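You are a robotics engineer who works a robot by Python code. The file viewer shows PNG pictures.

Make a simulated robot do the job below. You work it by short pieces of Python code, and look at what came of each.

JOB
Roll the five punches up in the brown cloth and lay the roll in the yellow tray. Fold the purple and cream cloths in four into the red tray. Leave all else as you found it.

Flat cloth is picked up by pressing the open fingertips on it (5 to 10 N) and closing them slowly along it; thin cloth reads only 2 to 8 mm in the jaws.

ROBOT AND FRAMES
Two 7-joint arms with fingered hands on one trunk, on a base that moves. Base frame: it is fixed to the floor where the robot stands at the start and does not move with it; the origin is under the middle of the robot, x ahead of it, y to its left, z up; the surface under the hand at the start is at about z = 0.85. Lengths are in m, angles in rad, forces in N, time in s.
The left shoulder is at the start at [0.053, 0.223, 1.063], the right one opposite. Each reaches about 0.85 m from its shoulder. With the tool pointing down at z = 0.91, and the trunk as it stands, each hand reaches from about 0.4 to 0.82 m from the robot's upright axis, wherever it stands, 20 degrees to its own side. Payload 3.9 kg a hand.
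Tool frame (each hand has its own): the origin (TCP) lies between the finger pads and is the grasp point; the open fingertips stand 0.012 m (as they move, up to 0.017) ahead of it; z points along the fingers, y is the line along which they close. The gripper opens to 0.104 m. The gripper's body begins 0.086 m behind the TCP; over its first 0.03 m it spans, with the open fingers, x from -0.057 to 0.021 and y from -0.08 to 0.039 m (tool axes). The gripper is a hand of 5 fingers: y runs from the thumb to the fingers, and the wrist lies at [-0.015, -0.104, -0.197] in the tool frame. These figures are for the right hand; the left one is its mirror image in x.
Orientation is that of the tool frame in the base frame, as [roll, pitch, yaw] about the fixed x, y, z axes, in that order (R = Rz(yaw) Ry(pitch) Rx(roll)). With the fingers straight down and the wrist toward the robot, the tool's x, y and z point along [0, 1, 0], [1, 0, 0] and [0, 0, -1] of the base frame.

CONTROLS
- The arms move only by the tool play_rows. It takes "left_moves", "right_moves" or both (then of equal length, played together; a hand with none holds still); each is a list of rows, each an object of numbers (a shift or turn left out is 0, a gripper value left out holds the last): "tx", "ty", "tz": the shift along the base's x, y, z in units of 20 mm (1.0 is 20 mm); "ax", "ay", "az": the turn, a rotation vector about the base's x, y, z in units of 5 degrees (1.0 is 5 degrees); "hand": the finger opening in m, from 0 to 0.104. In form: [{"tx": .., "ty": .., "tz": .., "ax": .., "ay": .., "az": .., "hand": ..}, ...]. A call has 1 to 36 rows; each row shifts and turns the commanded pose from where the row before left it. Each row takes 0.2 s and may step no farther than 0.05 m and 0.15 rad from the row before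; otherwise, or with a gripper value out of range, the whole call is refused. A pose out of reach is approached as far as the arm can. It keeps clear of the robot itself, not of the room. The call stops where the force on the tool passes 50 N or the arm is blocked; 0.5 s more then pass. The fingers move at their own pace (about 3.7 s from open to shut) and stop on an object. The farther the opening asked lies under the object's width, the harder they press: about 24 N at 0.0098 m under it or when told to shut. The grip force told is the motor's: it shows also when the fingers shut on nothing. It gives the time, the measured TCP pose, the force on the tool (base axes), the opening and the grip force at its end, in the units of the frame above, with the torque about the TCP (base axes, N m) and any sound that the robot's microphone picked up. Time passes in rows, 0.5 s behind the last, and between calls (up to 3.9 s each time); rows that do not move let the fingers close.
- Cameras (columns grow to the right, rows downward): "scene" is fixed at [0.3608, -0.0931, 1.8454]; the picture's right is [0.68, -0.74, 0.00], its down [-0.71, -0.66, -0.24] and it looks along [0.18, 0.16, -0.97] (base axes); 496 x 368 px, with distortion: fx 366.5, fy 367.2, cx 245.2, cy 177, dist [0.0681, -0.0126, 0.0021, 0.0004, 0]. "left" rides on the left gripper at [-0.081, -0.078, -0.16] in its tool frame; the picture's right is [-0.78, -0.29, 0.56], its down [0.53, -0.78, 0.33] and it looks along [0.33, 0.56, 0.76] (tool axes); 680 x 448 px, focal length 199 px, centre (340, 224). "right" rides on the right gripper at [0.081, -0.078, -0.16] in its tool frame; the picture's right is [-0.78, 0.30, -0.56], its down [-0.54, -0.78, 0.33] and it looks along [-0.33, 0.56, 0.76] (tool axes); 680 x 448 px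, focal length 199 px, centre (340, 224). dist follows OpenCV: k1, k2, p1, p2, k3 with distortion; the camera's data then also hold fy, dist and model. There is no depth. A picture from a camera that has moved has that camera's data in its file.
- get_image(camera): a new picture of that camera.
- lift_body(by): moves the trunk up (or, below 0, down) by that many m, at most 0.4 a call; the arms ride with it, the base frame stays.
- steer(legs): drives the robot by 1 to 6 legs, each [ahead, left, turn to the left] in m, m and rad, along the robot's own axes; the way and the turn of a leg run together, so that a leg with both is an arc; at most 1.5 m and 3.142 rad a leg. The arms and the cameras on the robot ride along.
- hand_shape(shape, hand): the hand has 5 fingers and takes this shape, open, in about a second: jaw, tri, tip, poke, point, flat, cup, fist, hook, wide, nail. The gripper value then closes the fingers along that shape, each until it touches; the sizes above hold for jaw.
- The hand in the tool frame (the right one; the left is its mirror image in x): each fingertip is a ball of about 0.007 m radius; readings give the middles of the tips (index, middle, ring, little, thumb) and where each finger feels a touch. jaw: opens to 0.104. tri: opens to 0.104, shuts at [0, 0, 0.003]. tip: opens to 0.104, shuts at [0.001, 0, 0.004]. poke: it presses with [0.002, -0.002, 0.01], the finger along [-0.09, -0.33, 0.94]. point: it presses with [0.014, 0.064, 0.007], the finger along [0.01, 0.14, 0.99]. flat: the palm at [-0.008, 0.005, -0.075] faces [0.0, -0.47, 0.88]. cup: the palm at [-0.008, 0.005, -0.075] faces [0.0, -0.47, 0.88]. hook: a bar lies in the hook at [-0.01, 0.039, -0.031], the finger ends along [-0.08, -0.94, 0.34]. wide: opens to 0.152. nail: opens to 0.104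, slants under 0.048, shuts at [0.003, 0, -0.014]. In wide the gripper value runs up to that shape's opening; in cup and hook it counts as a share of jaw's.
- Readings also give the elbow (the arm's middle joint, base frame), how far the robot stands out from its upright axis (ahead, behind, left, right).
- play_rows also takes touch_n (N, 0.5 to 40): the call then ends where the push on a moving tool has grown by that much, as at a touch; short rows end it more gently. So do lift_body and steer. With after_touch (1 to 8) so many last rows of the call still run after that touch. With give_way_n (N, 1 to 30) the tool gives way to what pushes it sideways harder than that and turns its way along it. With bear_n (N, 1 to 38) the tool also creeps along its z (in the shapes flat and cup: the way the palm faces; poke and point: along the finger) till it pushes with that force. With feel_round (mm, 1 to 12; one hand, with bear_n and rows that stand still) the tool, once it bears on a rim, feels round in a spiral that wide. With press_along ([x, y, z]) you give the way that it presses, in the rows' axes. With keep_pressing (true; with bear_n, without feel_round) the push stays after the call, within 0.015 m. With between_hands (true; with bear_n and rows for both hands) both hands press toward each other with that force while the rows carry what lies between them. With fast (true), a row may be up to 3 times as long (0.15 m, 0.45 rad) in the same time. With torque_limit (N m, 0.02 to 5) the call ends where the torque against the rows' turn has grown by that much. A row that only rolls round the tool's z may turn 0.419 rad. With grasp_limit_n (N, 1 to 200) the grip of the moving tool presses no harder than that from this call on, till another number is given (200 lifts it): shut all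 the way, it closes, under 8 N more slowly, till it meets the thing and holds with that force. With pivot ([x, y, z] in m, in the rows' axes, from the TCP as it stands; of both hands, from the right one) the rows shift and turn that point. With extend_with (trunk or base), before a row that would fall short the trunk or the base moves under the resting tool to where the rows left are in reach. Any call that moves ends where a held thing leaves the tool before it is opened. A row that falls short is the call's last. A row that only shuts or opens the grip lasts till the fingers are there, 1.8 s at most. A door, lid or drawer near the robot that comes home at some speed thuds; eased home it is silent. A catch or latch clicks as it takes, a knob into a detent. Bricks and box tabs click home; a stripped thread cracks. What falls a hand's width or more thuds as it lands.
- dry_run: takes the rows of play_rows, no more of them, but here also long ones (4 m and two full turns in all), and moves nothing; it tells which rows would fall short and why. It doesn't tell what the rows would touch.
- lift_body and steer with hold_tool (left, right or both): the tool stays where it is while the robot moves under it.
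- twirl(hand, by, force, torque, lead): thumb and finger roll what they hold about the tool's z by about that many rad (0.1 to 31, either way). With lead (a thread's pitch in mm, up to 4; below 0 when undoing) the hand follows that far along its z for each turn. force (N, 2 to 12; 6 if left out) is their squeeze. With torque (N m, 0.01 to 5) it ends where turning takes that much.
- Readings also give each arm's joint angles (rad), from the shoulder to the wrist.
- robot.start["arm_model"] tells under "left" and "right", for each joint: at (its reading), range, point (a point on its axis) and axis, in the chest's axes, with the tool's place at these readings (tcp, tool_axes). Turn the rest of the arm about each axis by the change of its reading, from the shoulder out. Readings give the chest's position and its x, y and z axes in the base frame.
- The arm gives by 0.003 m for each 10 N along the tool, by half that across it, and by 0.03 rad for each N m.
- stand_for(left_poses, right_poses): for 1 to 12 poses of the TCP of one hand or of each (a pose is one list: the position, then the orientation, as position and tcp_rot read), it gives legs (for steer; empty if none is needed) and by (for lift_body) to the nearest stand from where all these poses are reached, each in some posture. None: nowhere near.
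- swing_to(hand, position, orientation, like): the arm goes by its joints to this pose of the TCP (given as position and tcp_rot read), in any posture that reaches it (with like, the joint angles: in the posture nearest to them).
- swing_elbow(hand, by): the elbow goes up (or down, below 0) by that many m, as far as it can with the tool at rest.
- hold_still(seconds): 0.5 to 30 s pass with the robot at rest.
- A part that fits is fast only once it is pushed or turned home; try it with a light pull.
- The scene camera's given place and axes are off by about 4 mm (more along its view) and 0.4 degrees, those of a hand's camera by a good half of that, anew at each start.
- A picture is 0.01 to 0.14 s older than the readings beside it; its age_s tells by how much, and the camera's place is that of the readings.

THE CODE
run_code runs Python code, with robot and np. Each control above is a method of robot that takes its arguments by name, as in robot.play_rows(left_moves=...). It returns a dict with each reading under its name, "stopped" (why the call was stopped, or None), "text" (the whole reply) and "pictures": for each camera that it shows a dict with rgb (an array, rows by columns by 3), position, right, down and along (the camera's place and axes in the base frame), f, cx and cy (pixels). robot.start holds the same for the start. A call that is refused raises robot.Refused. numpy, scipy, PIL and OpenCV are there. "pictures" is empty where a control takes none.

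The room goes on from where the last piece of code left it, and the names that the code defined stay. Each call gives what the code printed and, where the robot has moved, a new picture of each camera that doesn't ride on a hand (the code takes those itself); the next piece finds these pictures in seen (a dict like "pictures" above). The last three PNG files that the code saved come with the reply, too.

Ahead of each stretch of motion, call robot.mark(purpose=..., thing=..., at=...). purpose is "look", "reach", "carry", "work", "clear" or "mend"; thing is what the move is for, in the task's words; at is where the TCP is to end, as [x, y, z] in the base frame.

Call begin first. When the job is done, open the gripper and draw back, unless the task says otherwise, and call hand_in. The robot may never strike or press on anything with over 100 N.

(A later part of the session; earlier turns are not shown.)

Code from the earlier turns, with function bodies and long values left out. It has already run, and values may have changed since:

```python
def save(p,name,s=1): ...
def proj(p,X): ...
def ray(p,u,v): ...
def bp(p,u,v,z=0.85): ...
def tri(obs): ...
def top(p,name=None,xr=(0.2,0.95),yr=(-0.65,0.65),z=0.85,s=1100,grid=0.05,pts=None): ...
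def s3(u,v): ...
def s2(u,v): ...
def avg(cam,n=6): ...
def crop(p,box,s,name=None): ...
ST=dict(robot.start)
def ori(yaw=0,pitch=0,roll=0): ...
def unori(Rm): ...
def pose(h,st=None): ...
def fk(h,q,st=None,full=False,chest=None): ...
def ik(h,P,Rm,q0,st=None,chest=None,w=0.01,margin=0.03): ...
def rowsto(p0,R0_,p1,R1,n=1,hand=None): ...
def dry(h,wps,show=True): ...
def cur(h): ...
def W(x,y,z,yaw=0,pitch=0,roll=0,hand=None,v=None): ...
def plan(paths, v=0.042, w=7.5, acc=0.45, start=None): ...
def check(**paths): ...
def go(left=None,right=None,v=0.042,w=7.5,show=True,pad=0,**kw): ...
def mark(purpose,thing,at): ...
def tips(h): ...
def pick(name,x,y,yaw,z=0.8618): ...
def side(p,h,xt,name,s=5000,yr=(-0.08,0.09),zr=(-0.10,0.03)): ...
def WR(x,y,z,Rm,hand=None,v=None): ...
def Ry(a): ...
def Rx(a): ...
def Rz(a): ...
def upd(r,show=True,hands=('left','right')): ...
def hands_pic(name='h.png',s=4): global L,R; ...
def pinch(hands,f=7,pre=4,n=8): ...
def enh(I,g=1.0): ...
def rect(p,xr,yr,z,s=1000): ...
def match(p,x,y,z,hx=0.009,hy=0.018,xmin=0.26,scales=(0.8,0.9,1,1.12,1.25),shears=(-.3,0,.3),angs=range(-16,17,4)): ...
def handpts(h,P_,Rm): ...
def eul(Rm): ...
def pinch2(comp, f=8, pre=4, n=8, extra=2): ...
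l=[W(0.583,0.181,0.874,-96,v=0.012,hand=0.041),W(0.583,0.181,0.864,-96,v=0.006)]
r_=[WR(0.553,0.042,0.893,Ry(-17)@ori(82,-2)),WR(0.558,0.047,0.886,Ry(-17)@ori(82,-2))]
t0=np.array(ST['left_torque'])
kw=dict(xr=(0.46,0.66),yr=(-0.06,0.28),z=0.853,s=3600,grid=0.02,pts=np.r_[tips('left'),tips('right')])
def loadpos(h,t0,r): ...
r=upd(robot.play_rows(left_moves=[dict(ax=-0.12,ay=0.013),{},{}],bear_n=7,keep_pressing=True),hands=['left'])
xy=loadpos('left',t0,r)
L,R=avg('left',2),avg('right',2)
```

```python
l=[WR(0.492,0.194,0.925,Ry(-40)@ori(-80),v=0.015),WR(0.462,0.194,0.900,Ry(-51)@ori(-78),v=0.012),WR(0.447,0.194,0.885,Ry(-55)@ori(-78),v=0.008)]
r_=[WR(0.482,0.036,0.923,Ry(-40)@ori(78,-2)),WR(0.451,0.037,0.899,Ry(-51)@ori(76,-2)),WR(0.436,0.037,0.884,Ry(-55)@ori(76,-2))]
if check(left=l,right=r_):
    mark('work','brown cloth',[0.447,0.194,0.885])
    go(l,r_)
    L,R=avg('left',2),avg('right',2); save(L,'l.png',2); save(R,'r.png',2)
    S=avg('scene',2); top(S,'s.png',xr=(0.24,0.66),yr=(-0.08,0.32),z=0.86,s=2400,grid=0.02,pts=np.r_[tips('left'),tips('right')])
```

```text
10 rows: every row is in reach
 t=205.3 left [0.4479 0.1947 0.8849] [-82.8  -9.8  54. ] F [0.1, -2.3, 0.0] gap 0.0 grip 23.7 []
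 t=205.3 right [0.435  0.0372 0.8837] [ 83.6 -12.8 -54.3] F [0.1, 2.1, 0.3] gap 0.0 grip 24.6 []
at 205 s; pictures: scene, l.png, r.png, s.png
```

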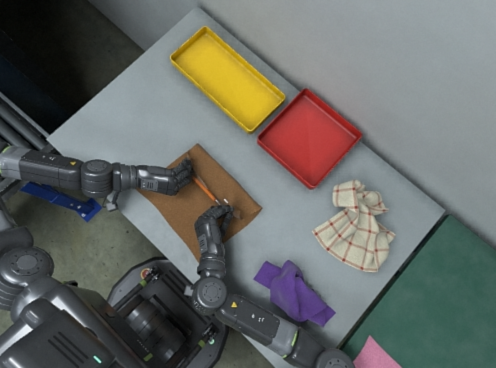

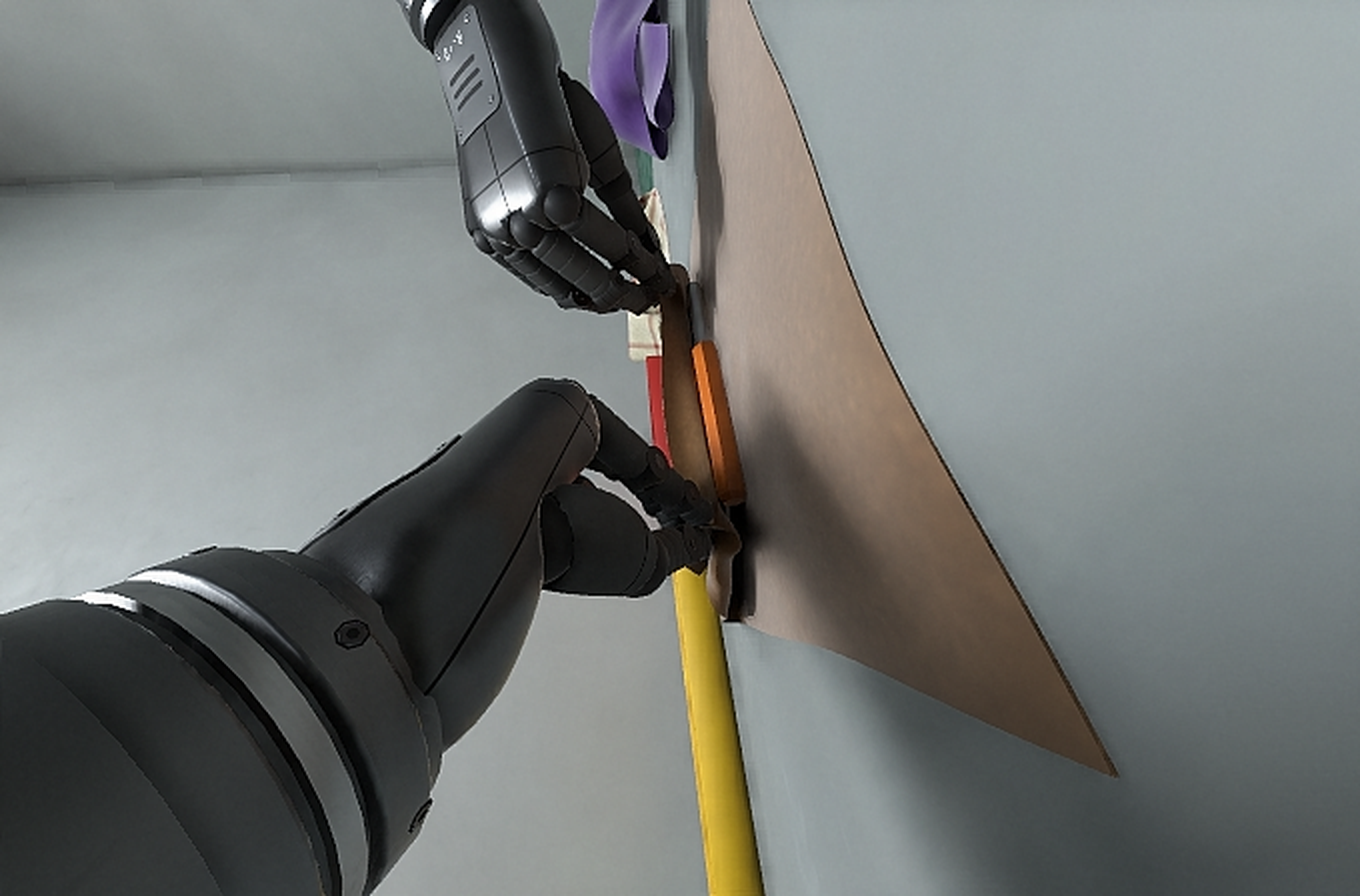

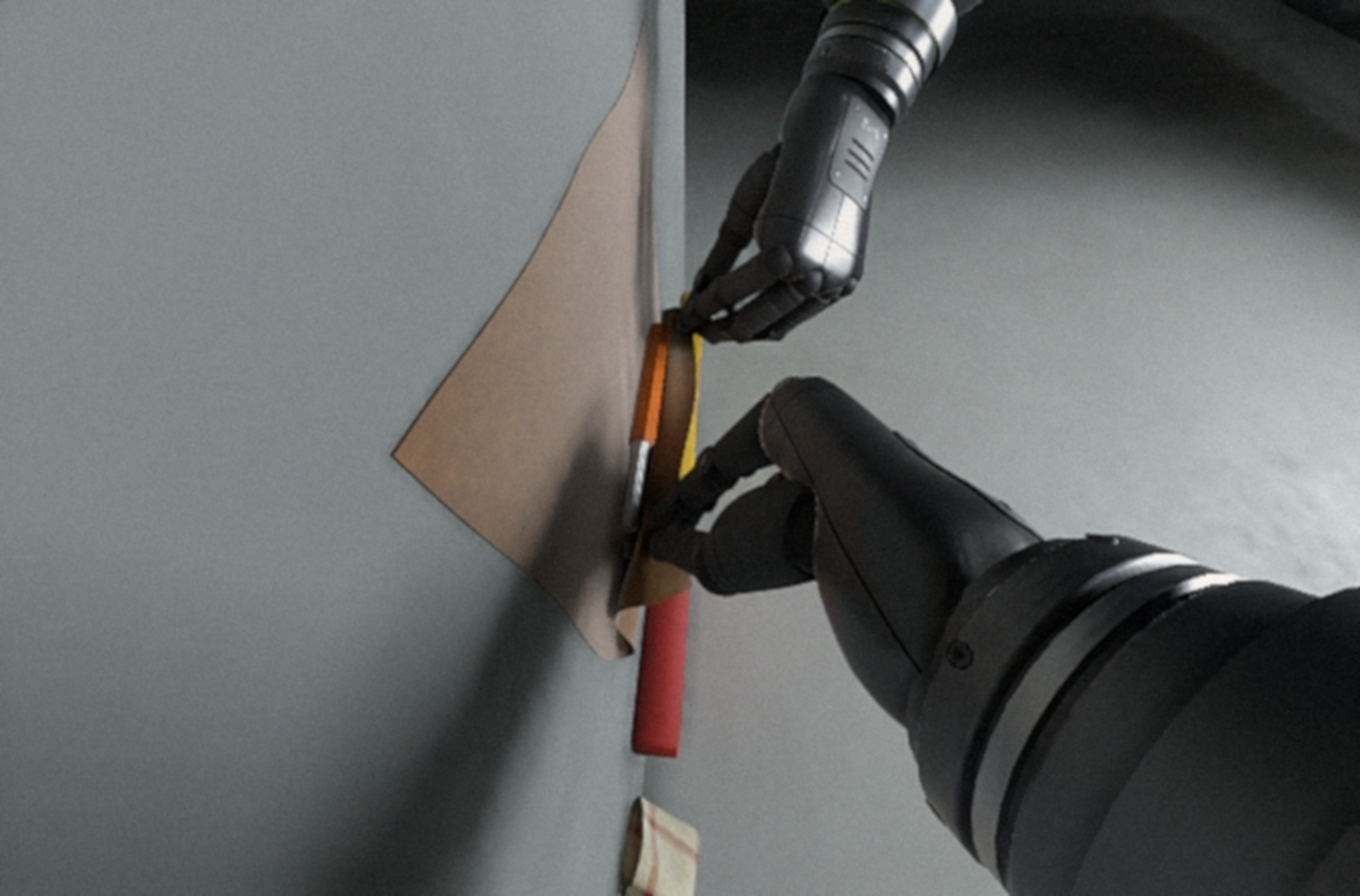

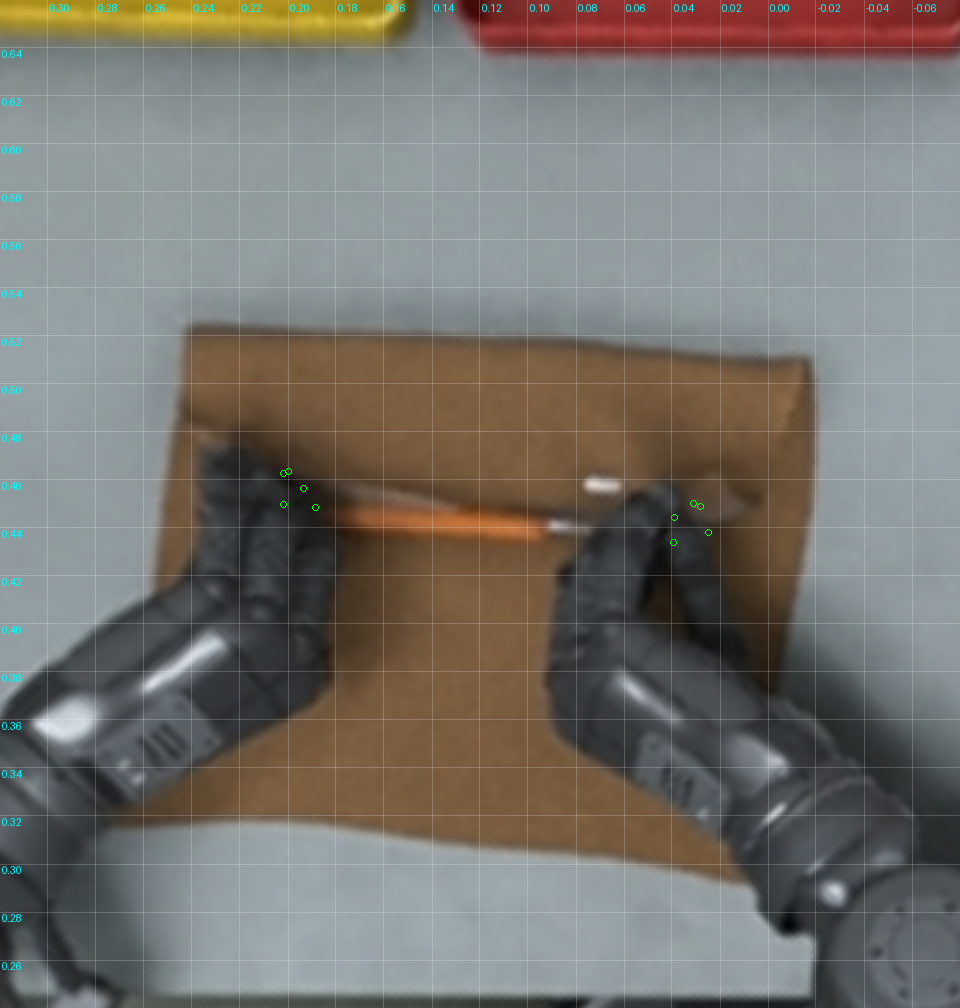

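```python
mark('clear','brown cloth',[0.40,0.24,0.93])
rows=[dict(hand=0.022,tx=-0.1),dict(hand=0.022,tx=-0.15),dict(hand=0.022,tx=-0.2),dict(hand=0.022,tx=-0.3),dict(hand=0.022,tx=-0.3)]
upd(robot.play_rows(left_moves=rows,right_moves=rows),show=False)
l=[WR(0.415,0.21,0.905,Ry(-45)@ori(-78),v=0.02,hand=0.041),WR(0.41,0.25,0.94,Ry(-5)@ori(-85))]
r_=[WR(0.405,0.025,0.905,Ry(-45)@ori(76),hand=0.041),WR(0.41,-0.0,0.94,Ry(-5)@ori(82))]
if check(left=l,right=r_): go(l,r_)
L,R=avg('left',3),avg('right',3); S=avg('scene',2)
kw=dict(xr=(0.27,0.56),yr=(-0.06,0.30),z=0.856,s=3200,grid=0.02)
enh(top(L,None,**kw)).save('l.png'); enh(top(R,None,**kw)).save('r.png'); enh(top(S,None,**kw)).save('s.png')
```

```text
9 rows: left hand would fall short: row 2 (row 2: joint 4 at its end (1 is at the shoulder); short by 0.009 m and 0.035 rad; another posture of the arm reaches the last pose; with extend_with the robot looks for a place from which the rows are in reach)
at 207 s; pictures: scene, l.png, r.png, s.png
```

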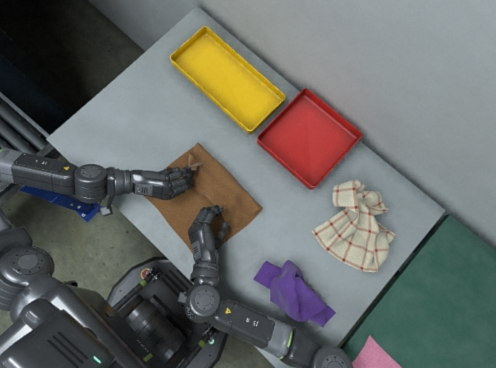

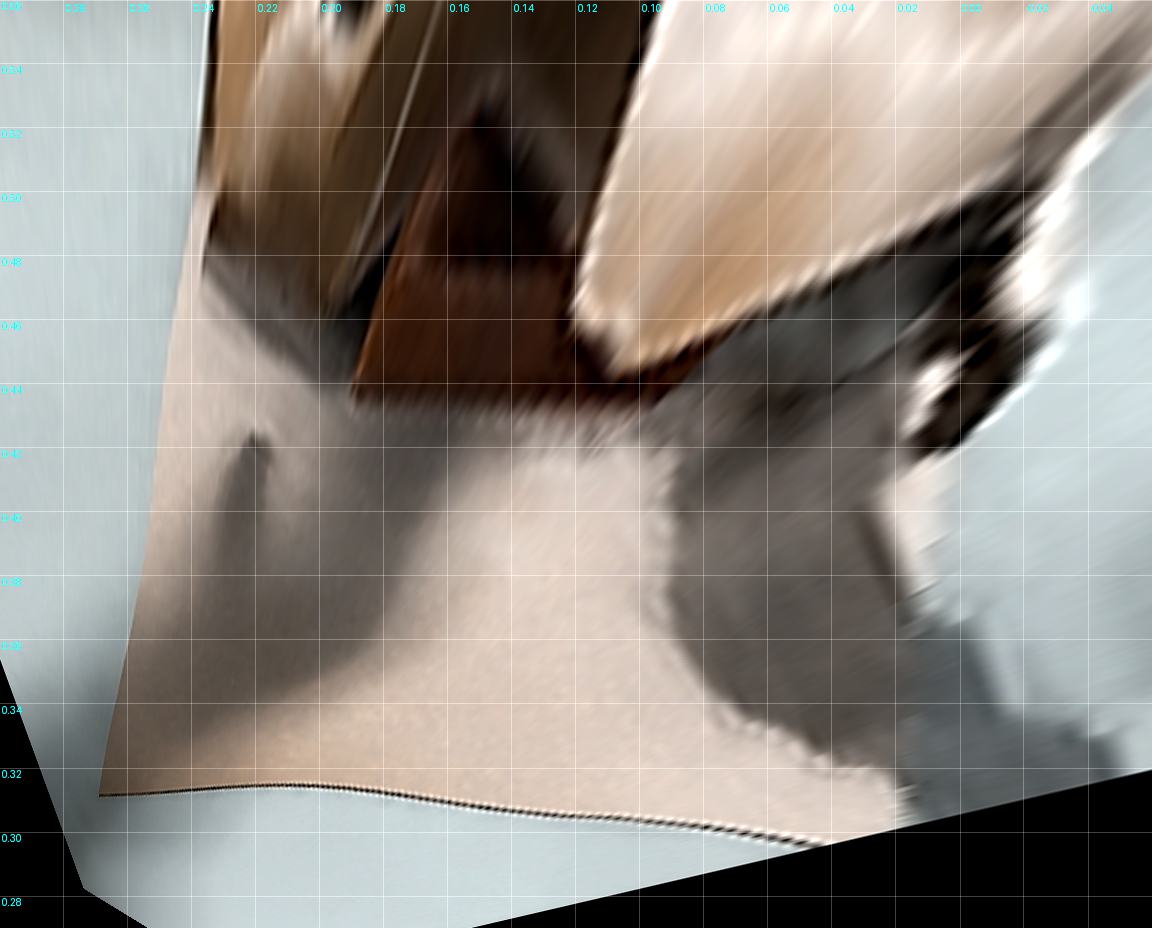

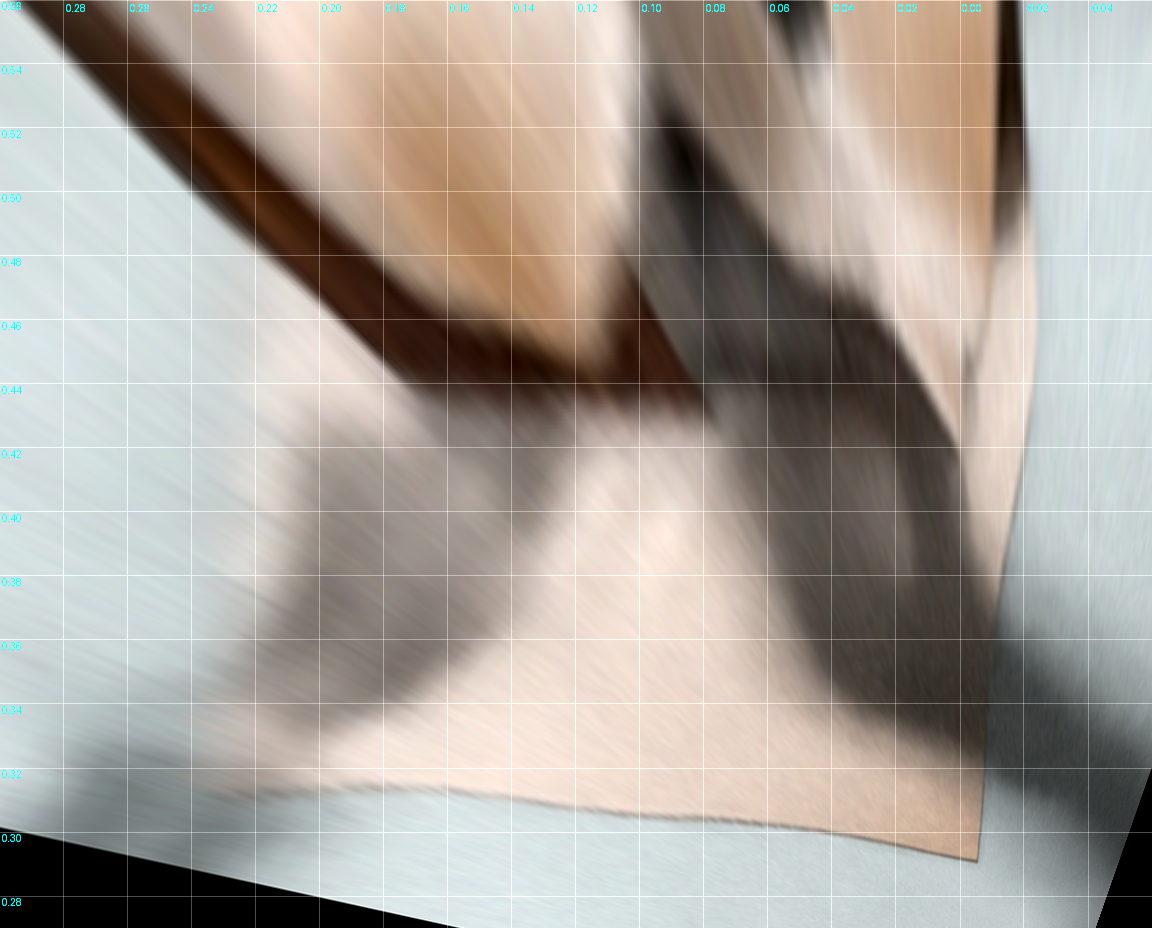

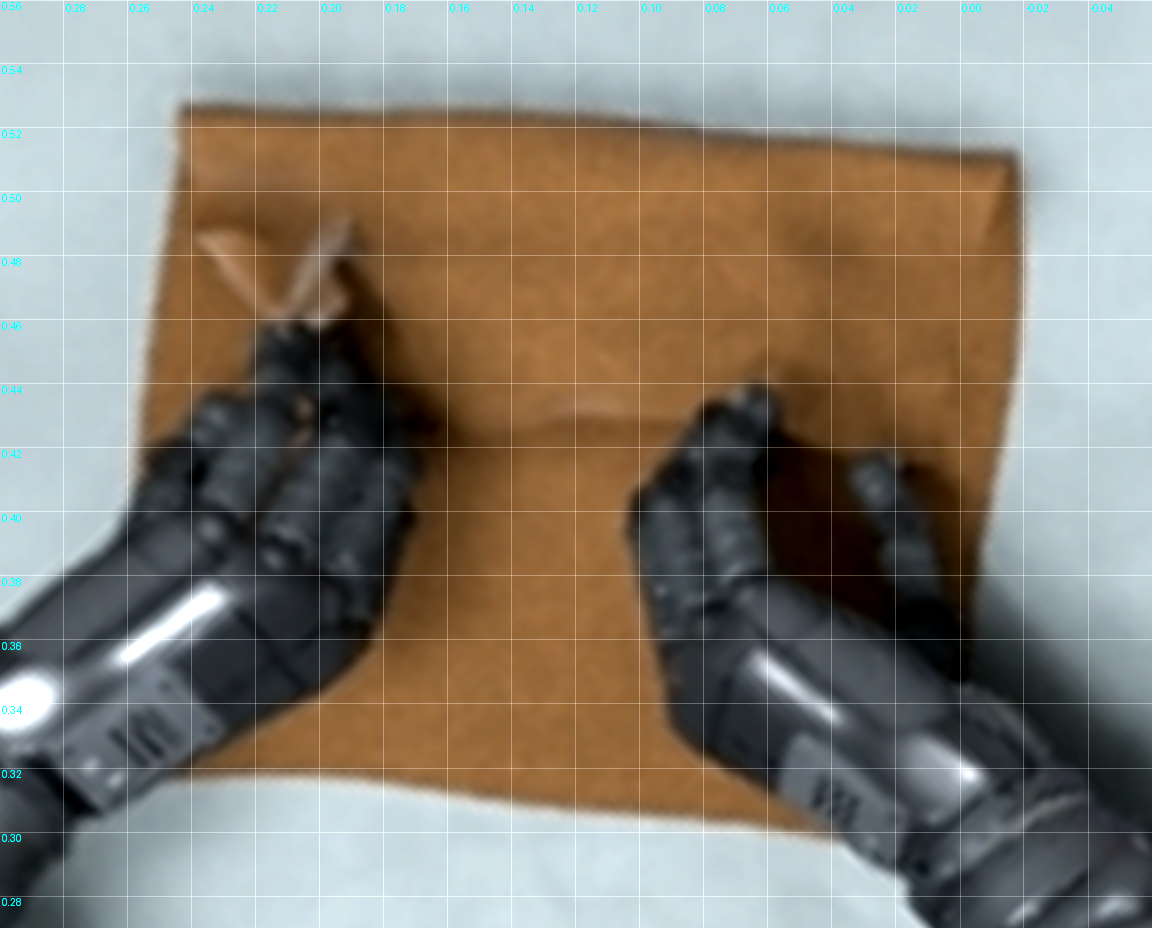

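```python
print(ST['left_fingertips'],ST['left_finger_gap'],ST['left_gripper_force'],cur('left')); print(ST['right_fingertips'],cur('right'))
hands_pic(); enh(crop(R,(290,100,410,230),8)).save('r.png')
```

```text
[[-0.0056, 0.0175, 0.0036], [0.0112, 0.0181, 0.0039], [0.0272, 0.018, -0.0003], [0.043, 0.0195, -0.012], [-0.0006, -0.0194, 0.0032]] 0.0229 0.1 [  0.4307       0.196        0.8851     -82.68628321  -9.72060607
  54.00135636]
[[0.0063, 0.0182, 0.0039], [-0.0107, 0.0184, 0.0036], [-0.0275, 0.0189, 0.0015], [-0.041, 0.0207, -0.0126], [-0.0001, -0.0192, 0.002]] [ 4.13800000e-01  3.73000000e-02  8.83900000e-01  8.36261043e+01
 -1.28090507e+01 -5.43078651e+01]
at 207 s; pictures: h.png, r.png
```

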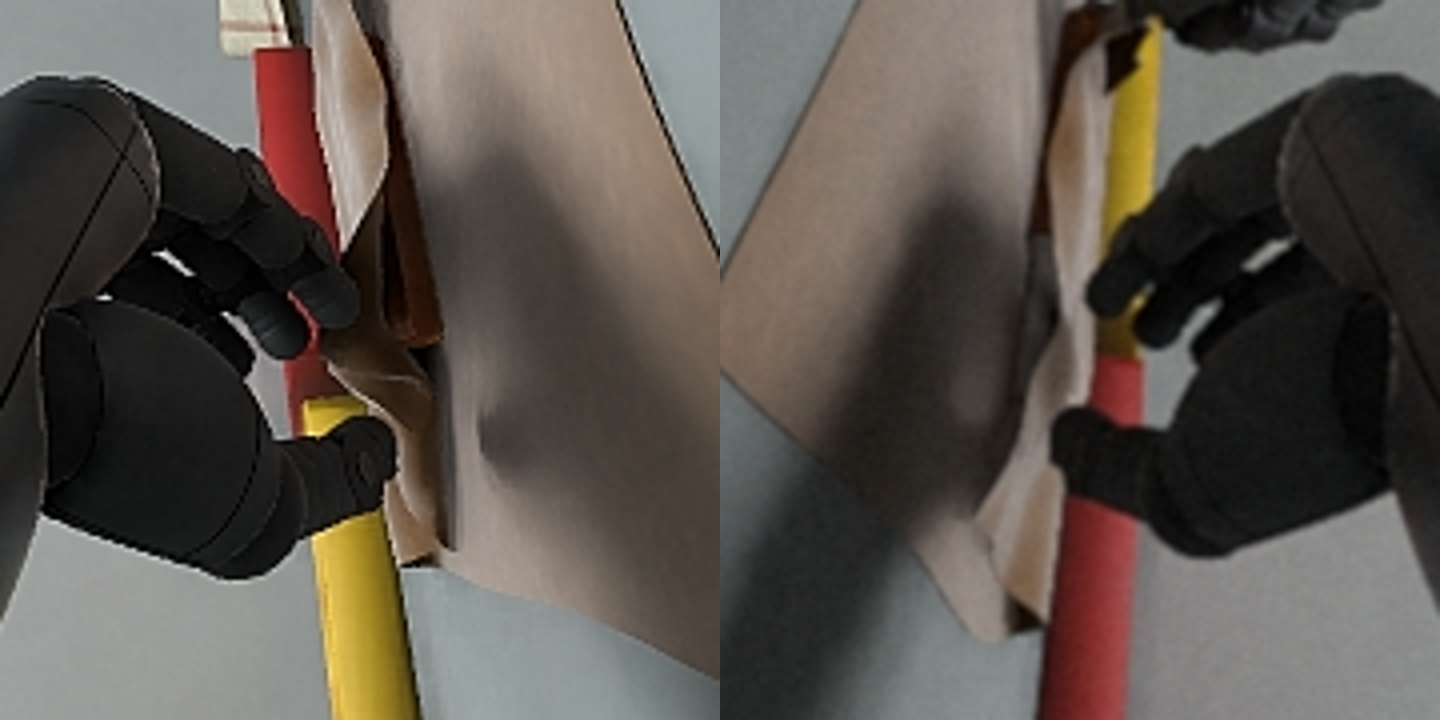

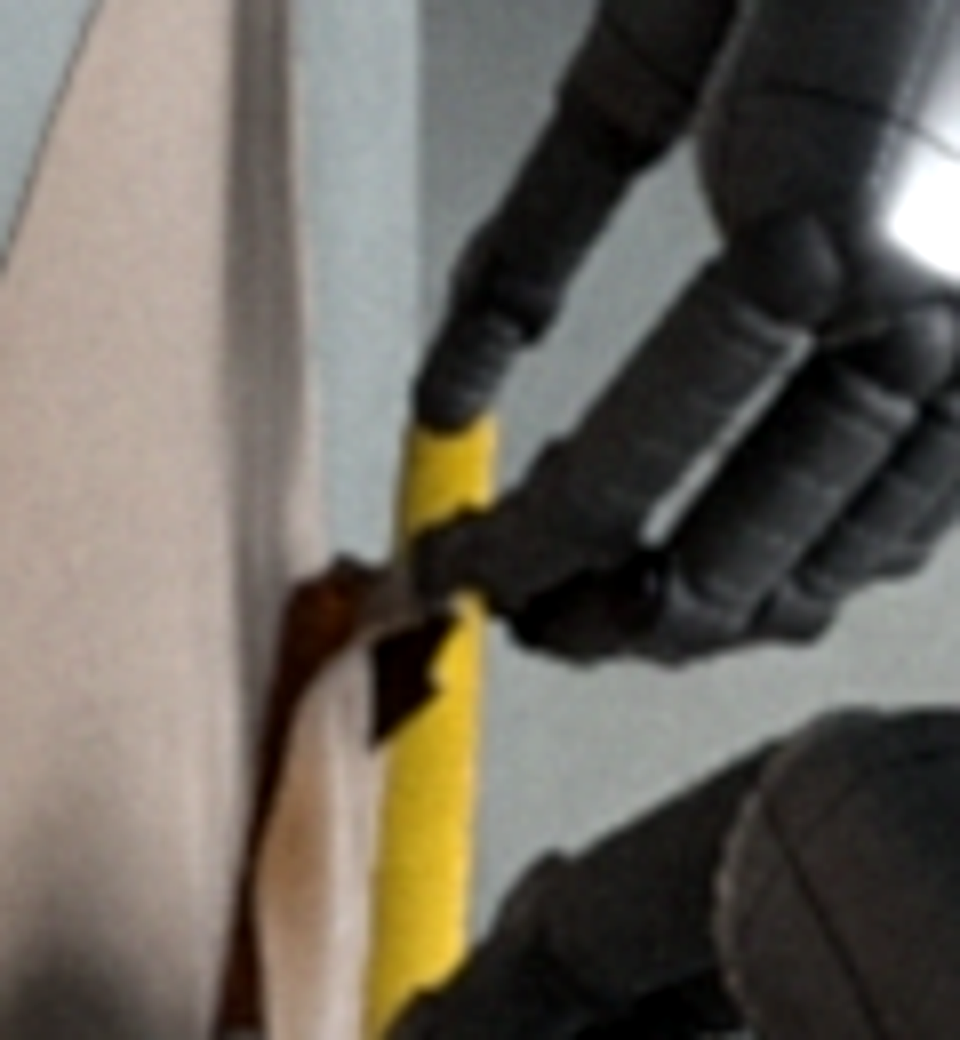

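```python
l=[WR(0.425,0.205,0.90,Ry(-45)@ori(-80),v=0.02,hand=0.041),WR(0.375,0.225,0.915,Ry(-18)@ori(-87)),W(0.329,0.229,0.885,-90,-0.4)]
r_=[WR(0.408,0.033,0.90,Ry(-45)@ori(78),hand=0.041),WR(0.358,0.032,0.915,Ry(-18)@ori(82)),W(0.311,0.034,0.885,84,-0.4)]
if check(left=l,right=r_):
    mark('reach','brown cloth',[0.329,0.229,0.862])
    go(l,r_)
L,R=avg('left',3),avg('right',3); S=avg('scene',2)
kw=dict(xr=(0.27,0.56),yr=(-0.06,0.30),z=0.851,s=3200,grid=0.02,pts=np.r_[tips('left'),tips('right')])
enh(top(L,None,**kw)).save('l.png'); enh(top(R,None,**kw)).save('r.png'); enh(top(S,None,**kw)).save('s.png')
```

```text
10 rows: every row is in reach
 t=209.3 left [0.3292 0.229  0.8844] [-90.   -0.7   0.1] F [0.5, -0.1, 0.0] gap 0.0397 grip 0.1 []
 t=209.3 right [0.3116 0.0336 0.8851] [84.3 -0.4 -0.3] F [0.0, 0.0, 0.1] gap 0.0391 grip 0.0 []
at 209 s; pictures: scene, l.png, r.png, s.png
```

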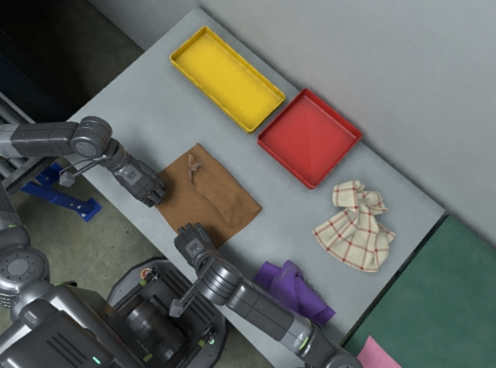

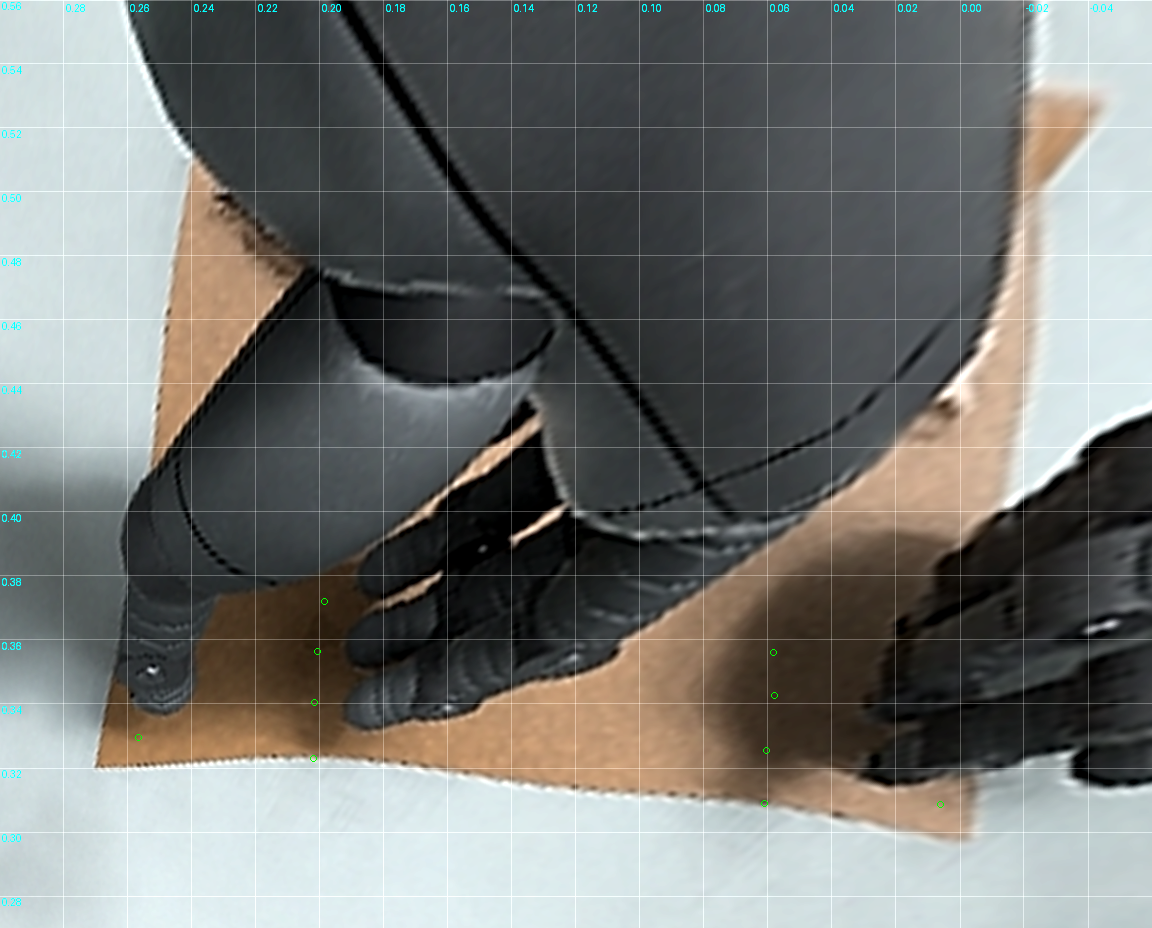

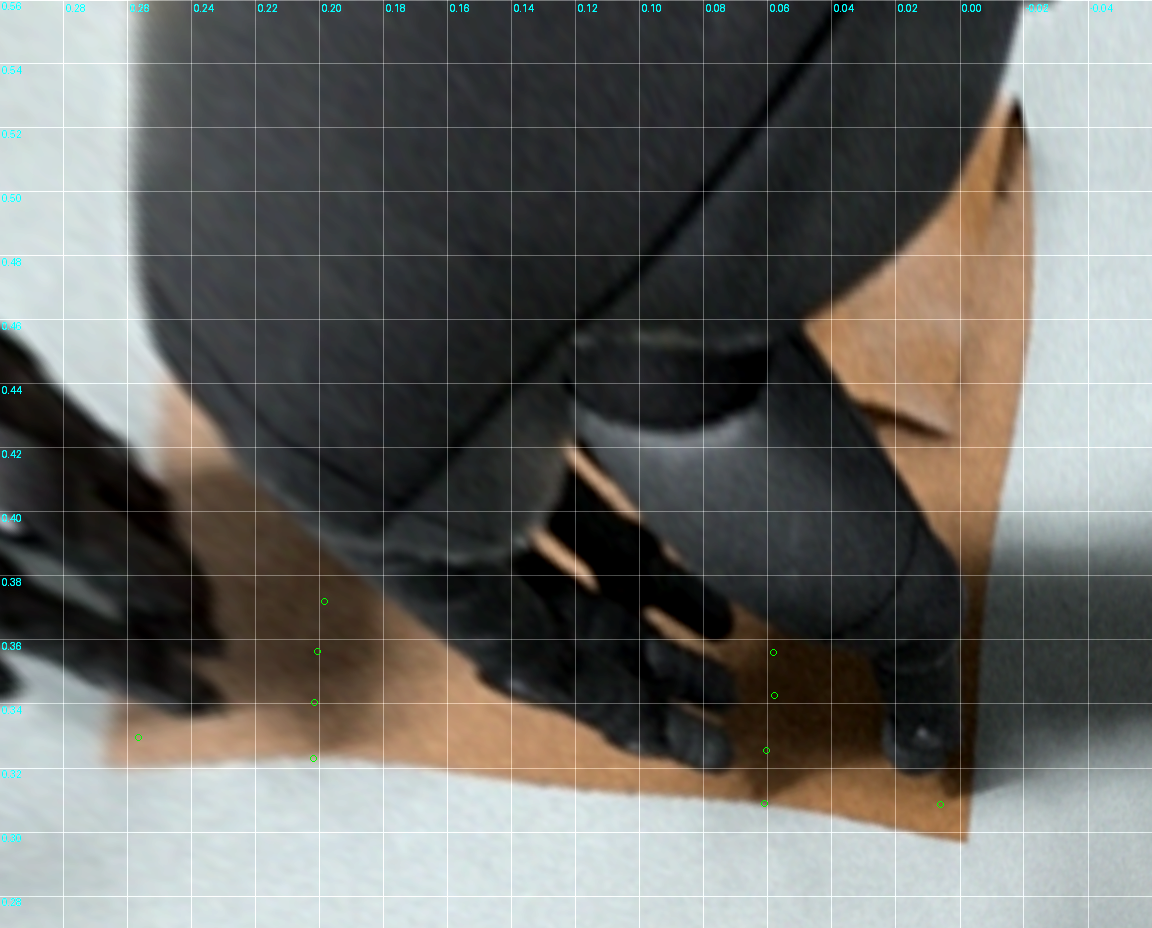

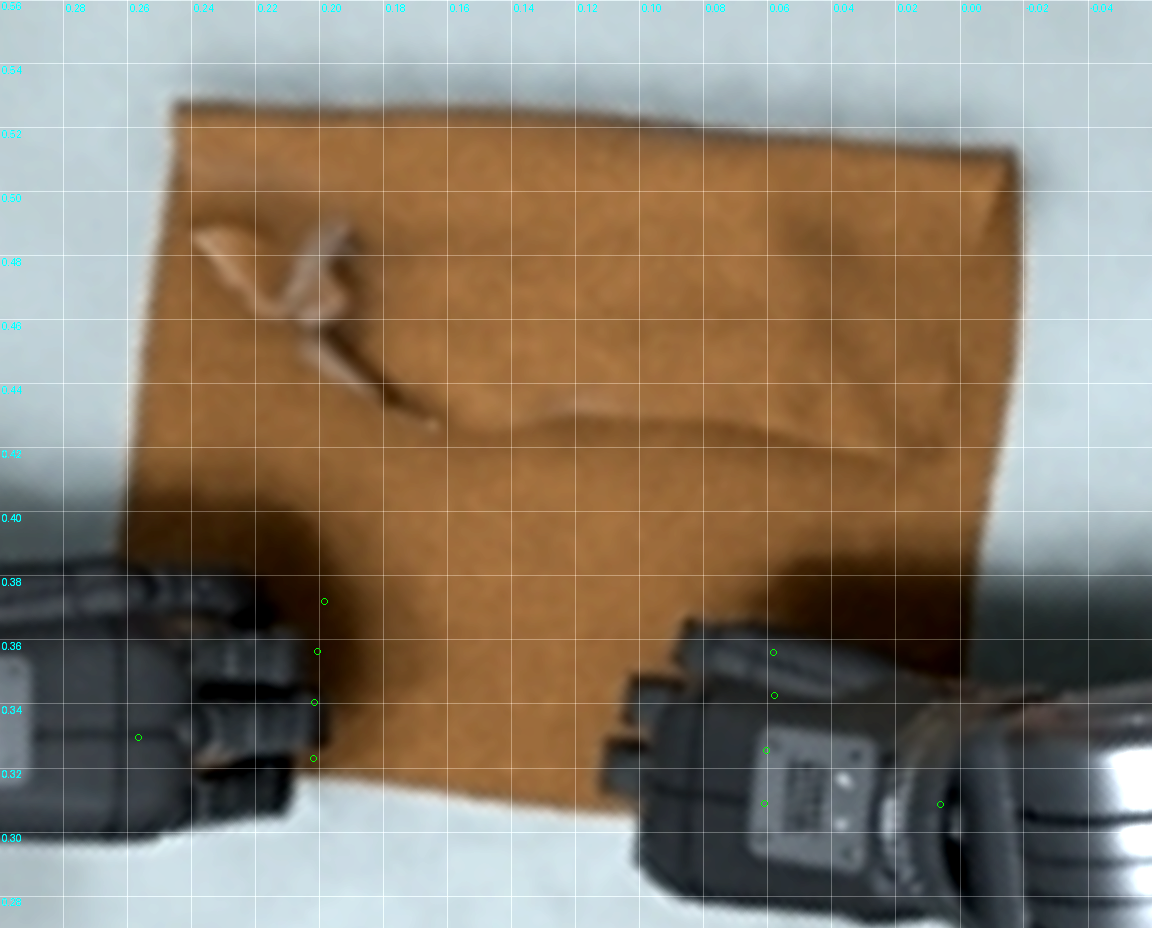

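```python
def press_level(hands,f=7,target=-6,tol=11,tries=2):
    t0={h:np.array(ST[h+'_torque']) for h in hands}
    mv={h+'_moves':[{} for i in range(4)] for h in hands}
    for k in range(tries+1):
        r=upd(robot.play_rows(**mv,bear_n=f,keep_pressing=True),show=False)
        if r['stopped']: print(r['stopped'])
        mv={}; bad=False
        for h in hands:
            y=loadpos(h,t0[h],r)[1]; d=0.0
            if abs(y-target)>tol: bad=True; d=-np.clip((y-target)/44,-0.9,0.9)
            ax=pose(h)[1][:,0]*d/5
            mv[h+'_moves']=[dict(ax=float(ax[0]),ay=float(ax[1])),{},{}]
        if not bad: return True
    return False
go([W(0.337,0.228,0.8635,-91,-0.4,v=0.01)],[W(0.319,0.034,0.8635,81,-0.4)])
ok=press_level(['left','right'])
print(ok,cur('left'),cur('right'))
if ok:
    pinch2({'left':(0.0,-0.015),'right':(0.002,0.015)},f=7,pre=1)
    hands_pic()
```

```text
t=210.3 left [0.3372 0.2272 0.8636] [-91.2  -0.4   0. ] F [0.3, 0.3, -0.3] gap 0.0397 grip 0.1 []
 t=210.3 right [0.3191 0.034  0.8631] [80.8 -0.2  0. ] F [0.2, -0.2, 0.0] gap 0.0391 grip 0.0 []
left F tool [ 0.41 -0.73 -7.41] load at x,y mm [-6.9 25.6]
right F tool [-0.12  0.06 -7.8 ] load at x,y mm [ -0.7 -29.8]
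left F tool [-0.27 -0.22 -7.1 ] load at x,y mm [  1.5 -22.2]
right F tool [ 0.5   0.13 -5.4 ] load at x,y mm [-6.4 13.7]
left F tool [ 0.34  0.45 -5.29] load at x,y mm [  0.6 -33.2]
right F tool [  0.56  -0.65 -10.01] load at x,y mm [ -0.4 -22.6]
False [  0.3365       0.2275       0.8622     -90.97827678  -0.60689947
   0.40109296] [ 3.18800000e-01  3.44000000e-02  8.62500000e-01  8.08000005e+01
 -3.20432883e-01 -2.29186702e-01]
at 213 s; pictures: scene
```

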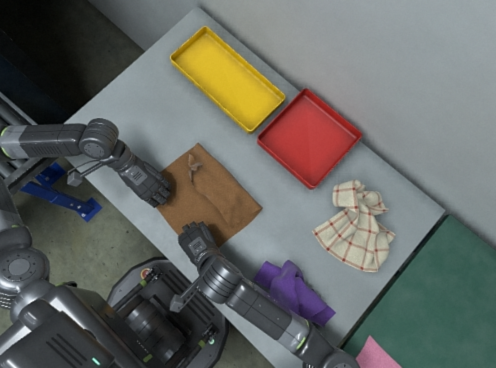

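```python
pinch2({'left':(0.0,-0.012),'right':(0.002,0.012)},f=8,pre=1)
hands_pic()
```

```text
t=215.9 left [0.3367 0.216  0.8627] [-91.   -0.8   0.4] F [-0.4, 1.4, 8.2] gap 0.0 grip 24.0 [('left_touch', [None, None, None, None, [-0.0031, -0.0133, 0.0136]])]
 t=215.9 right [0.3206 0.0458 0.8602] [80.9 -0.1 -0.1] F [-0.1, 0.1, 1.3] gap 0.0 grip 24.3 []
left [[-0.0072, 0.0028, 0.0035], [0.0121, 0.0015, 0.0035], [0.0274, -0.0003, 0.001], [0.0432, 0.0019, -0.0115], [0.0002, -0.0102, 0.0043]]
right [[0.0094, -0.0002, 0.0007], [-0.0108, -0.0041, 0.0002], [-0.0282, -0.0007, 0.0005], [-0.0437, 0.0018, -0.0117], [0.0001, 0.0171, -0.0048]]
at 218 s; pictures: scene, h.png
```

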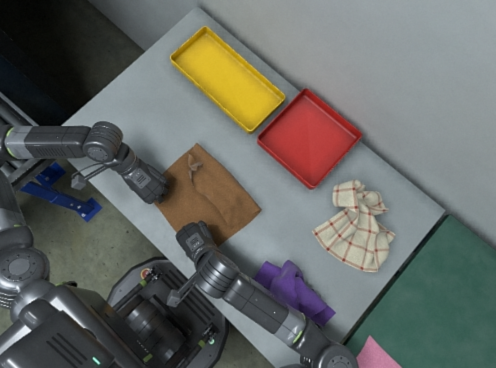

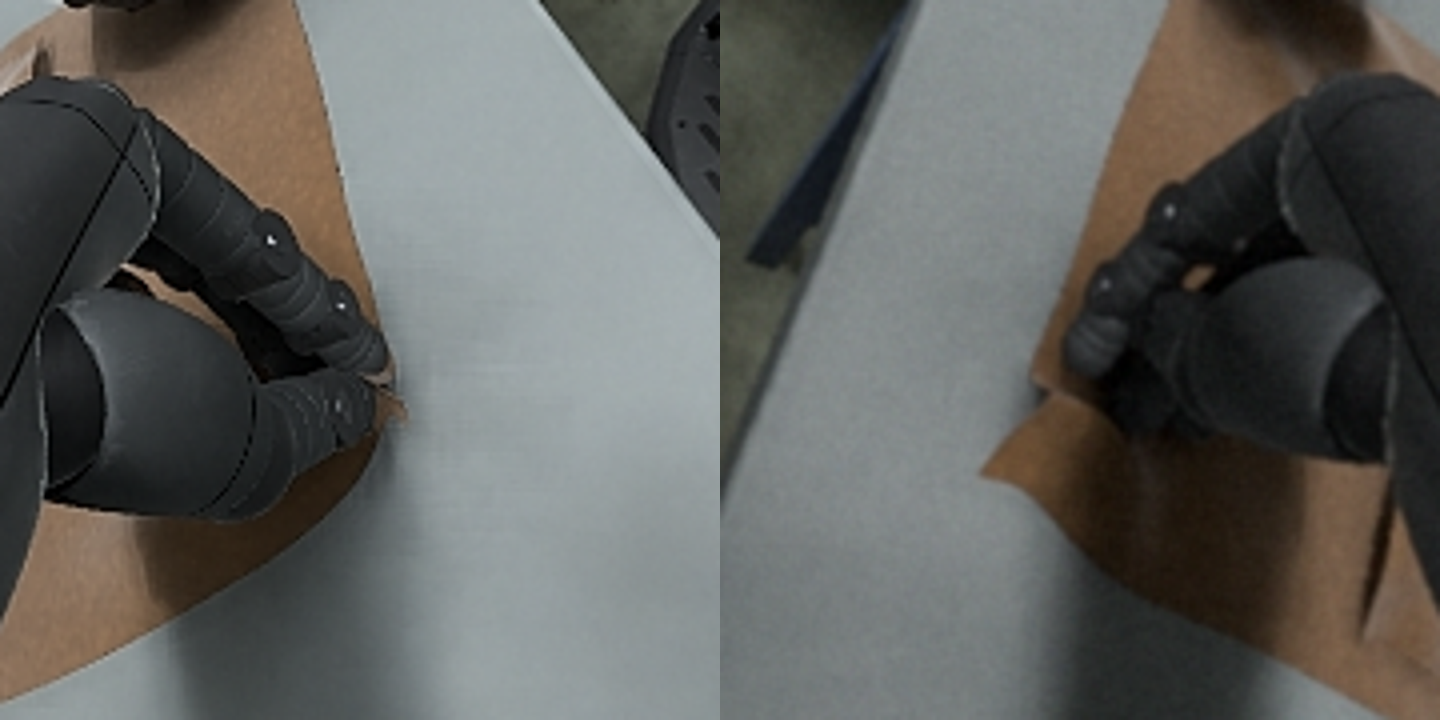

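```python
mark('mend','brown cloth',[0.32,0.042,0.862])
go(None,[W(0.321,0.043,0.876,81,-0.6,hand=0.04)],pad=6)
R=avg('right',3); L=avg('left',2)
kw=dict(xr=(0.27,0.46),yr=(-0.06,0.30),z=0.852,s=3200,grid=0.02,pts=np.r_[tips('left'),tips('right')])
enh(top(R,None,**kw)).save('r.png'); enh(top(L,None,**kw)).save('l.png'); print(ST['right_fingertips'])
```

```text
t=220.3 right [0.3214 0.0432 0.8761] [80.8 -0.7  0. ] F [-0.1, -0.1, 0.1] gap 0.0399 grip 0.0 []
[[0.0072, 0.0288, 0.0058], [-0.0117, 0.0272, 0.0039], [-0.0278, 0.0273, -0.0002], [-0.0432, 0.03, -0.0118], [-0.0008, -0.0289, 0.0023]]
at 220 s; pictures: scene, r.png, l.png
```

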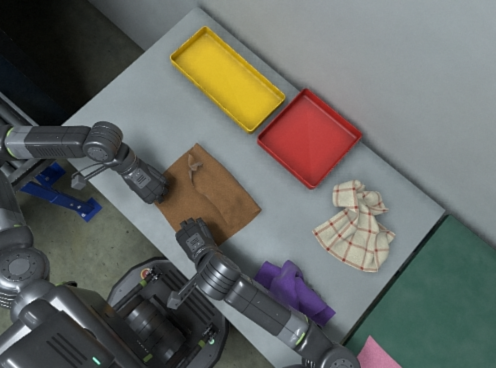

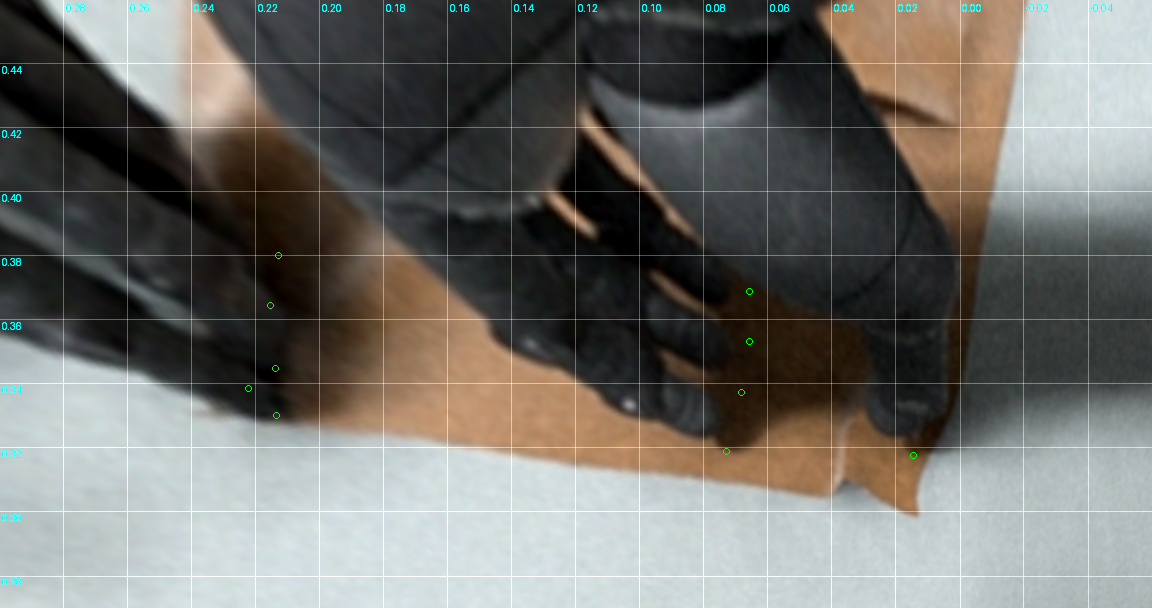

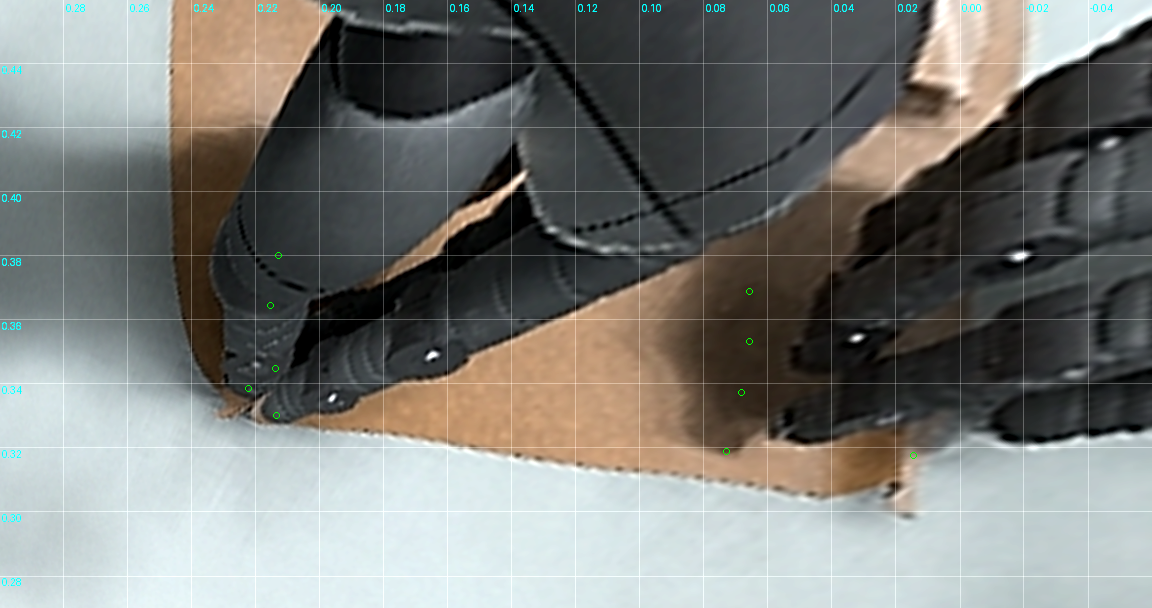

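```python
def pinch2(comp,f=7,pre=4,n=8,extra=2,limit=11):
    mv={}
    for h,d in comp.items():
        d=np.array(d,float)/0.02/(n-1)
        mv[h+'_moves']=[dict() for i in range(pre)]+[dict(hand=0.0,tx=float(d[0]),ty=float(d[1])) for i in range(n-1)]+[dict(hand=0.0) for i in range(extra)]
    r=robot.play_rows(**mv,bear_n=f,grasp_limit_n=limit); upd(r,hands=list(comp))
    for h in comp: print(h,ST[h+'_fingertips'])
    return r
go(None,[W(0.321,0.045,0.8635,81,-0.7,v=0.01)],show=False)
pinch2({'right':(0.002,0.012)})
hands_pic()
```

```text
t=224.2 right [0.3226 0.0572 0.8639] [80.9 -0.8 -0.2] F [-0.4, -0.3, 5.8] gap 0.0 grip 10.9 []
right [[0.007, 0.0021, 0.0038], [-0.012, 0.0041, 0.0051], [-0.0276, 0.0001, 0.0008], [-0.0436, 0.0011, -0.0125], [-0.0019, -0.0104, 0.0041]]
at 224 s; pictures: scene, h.png
```

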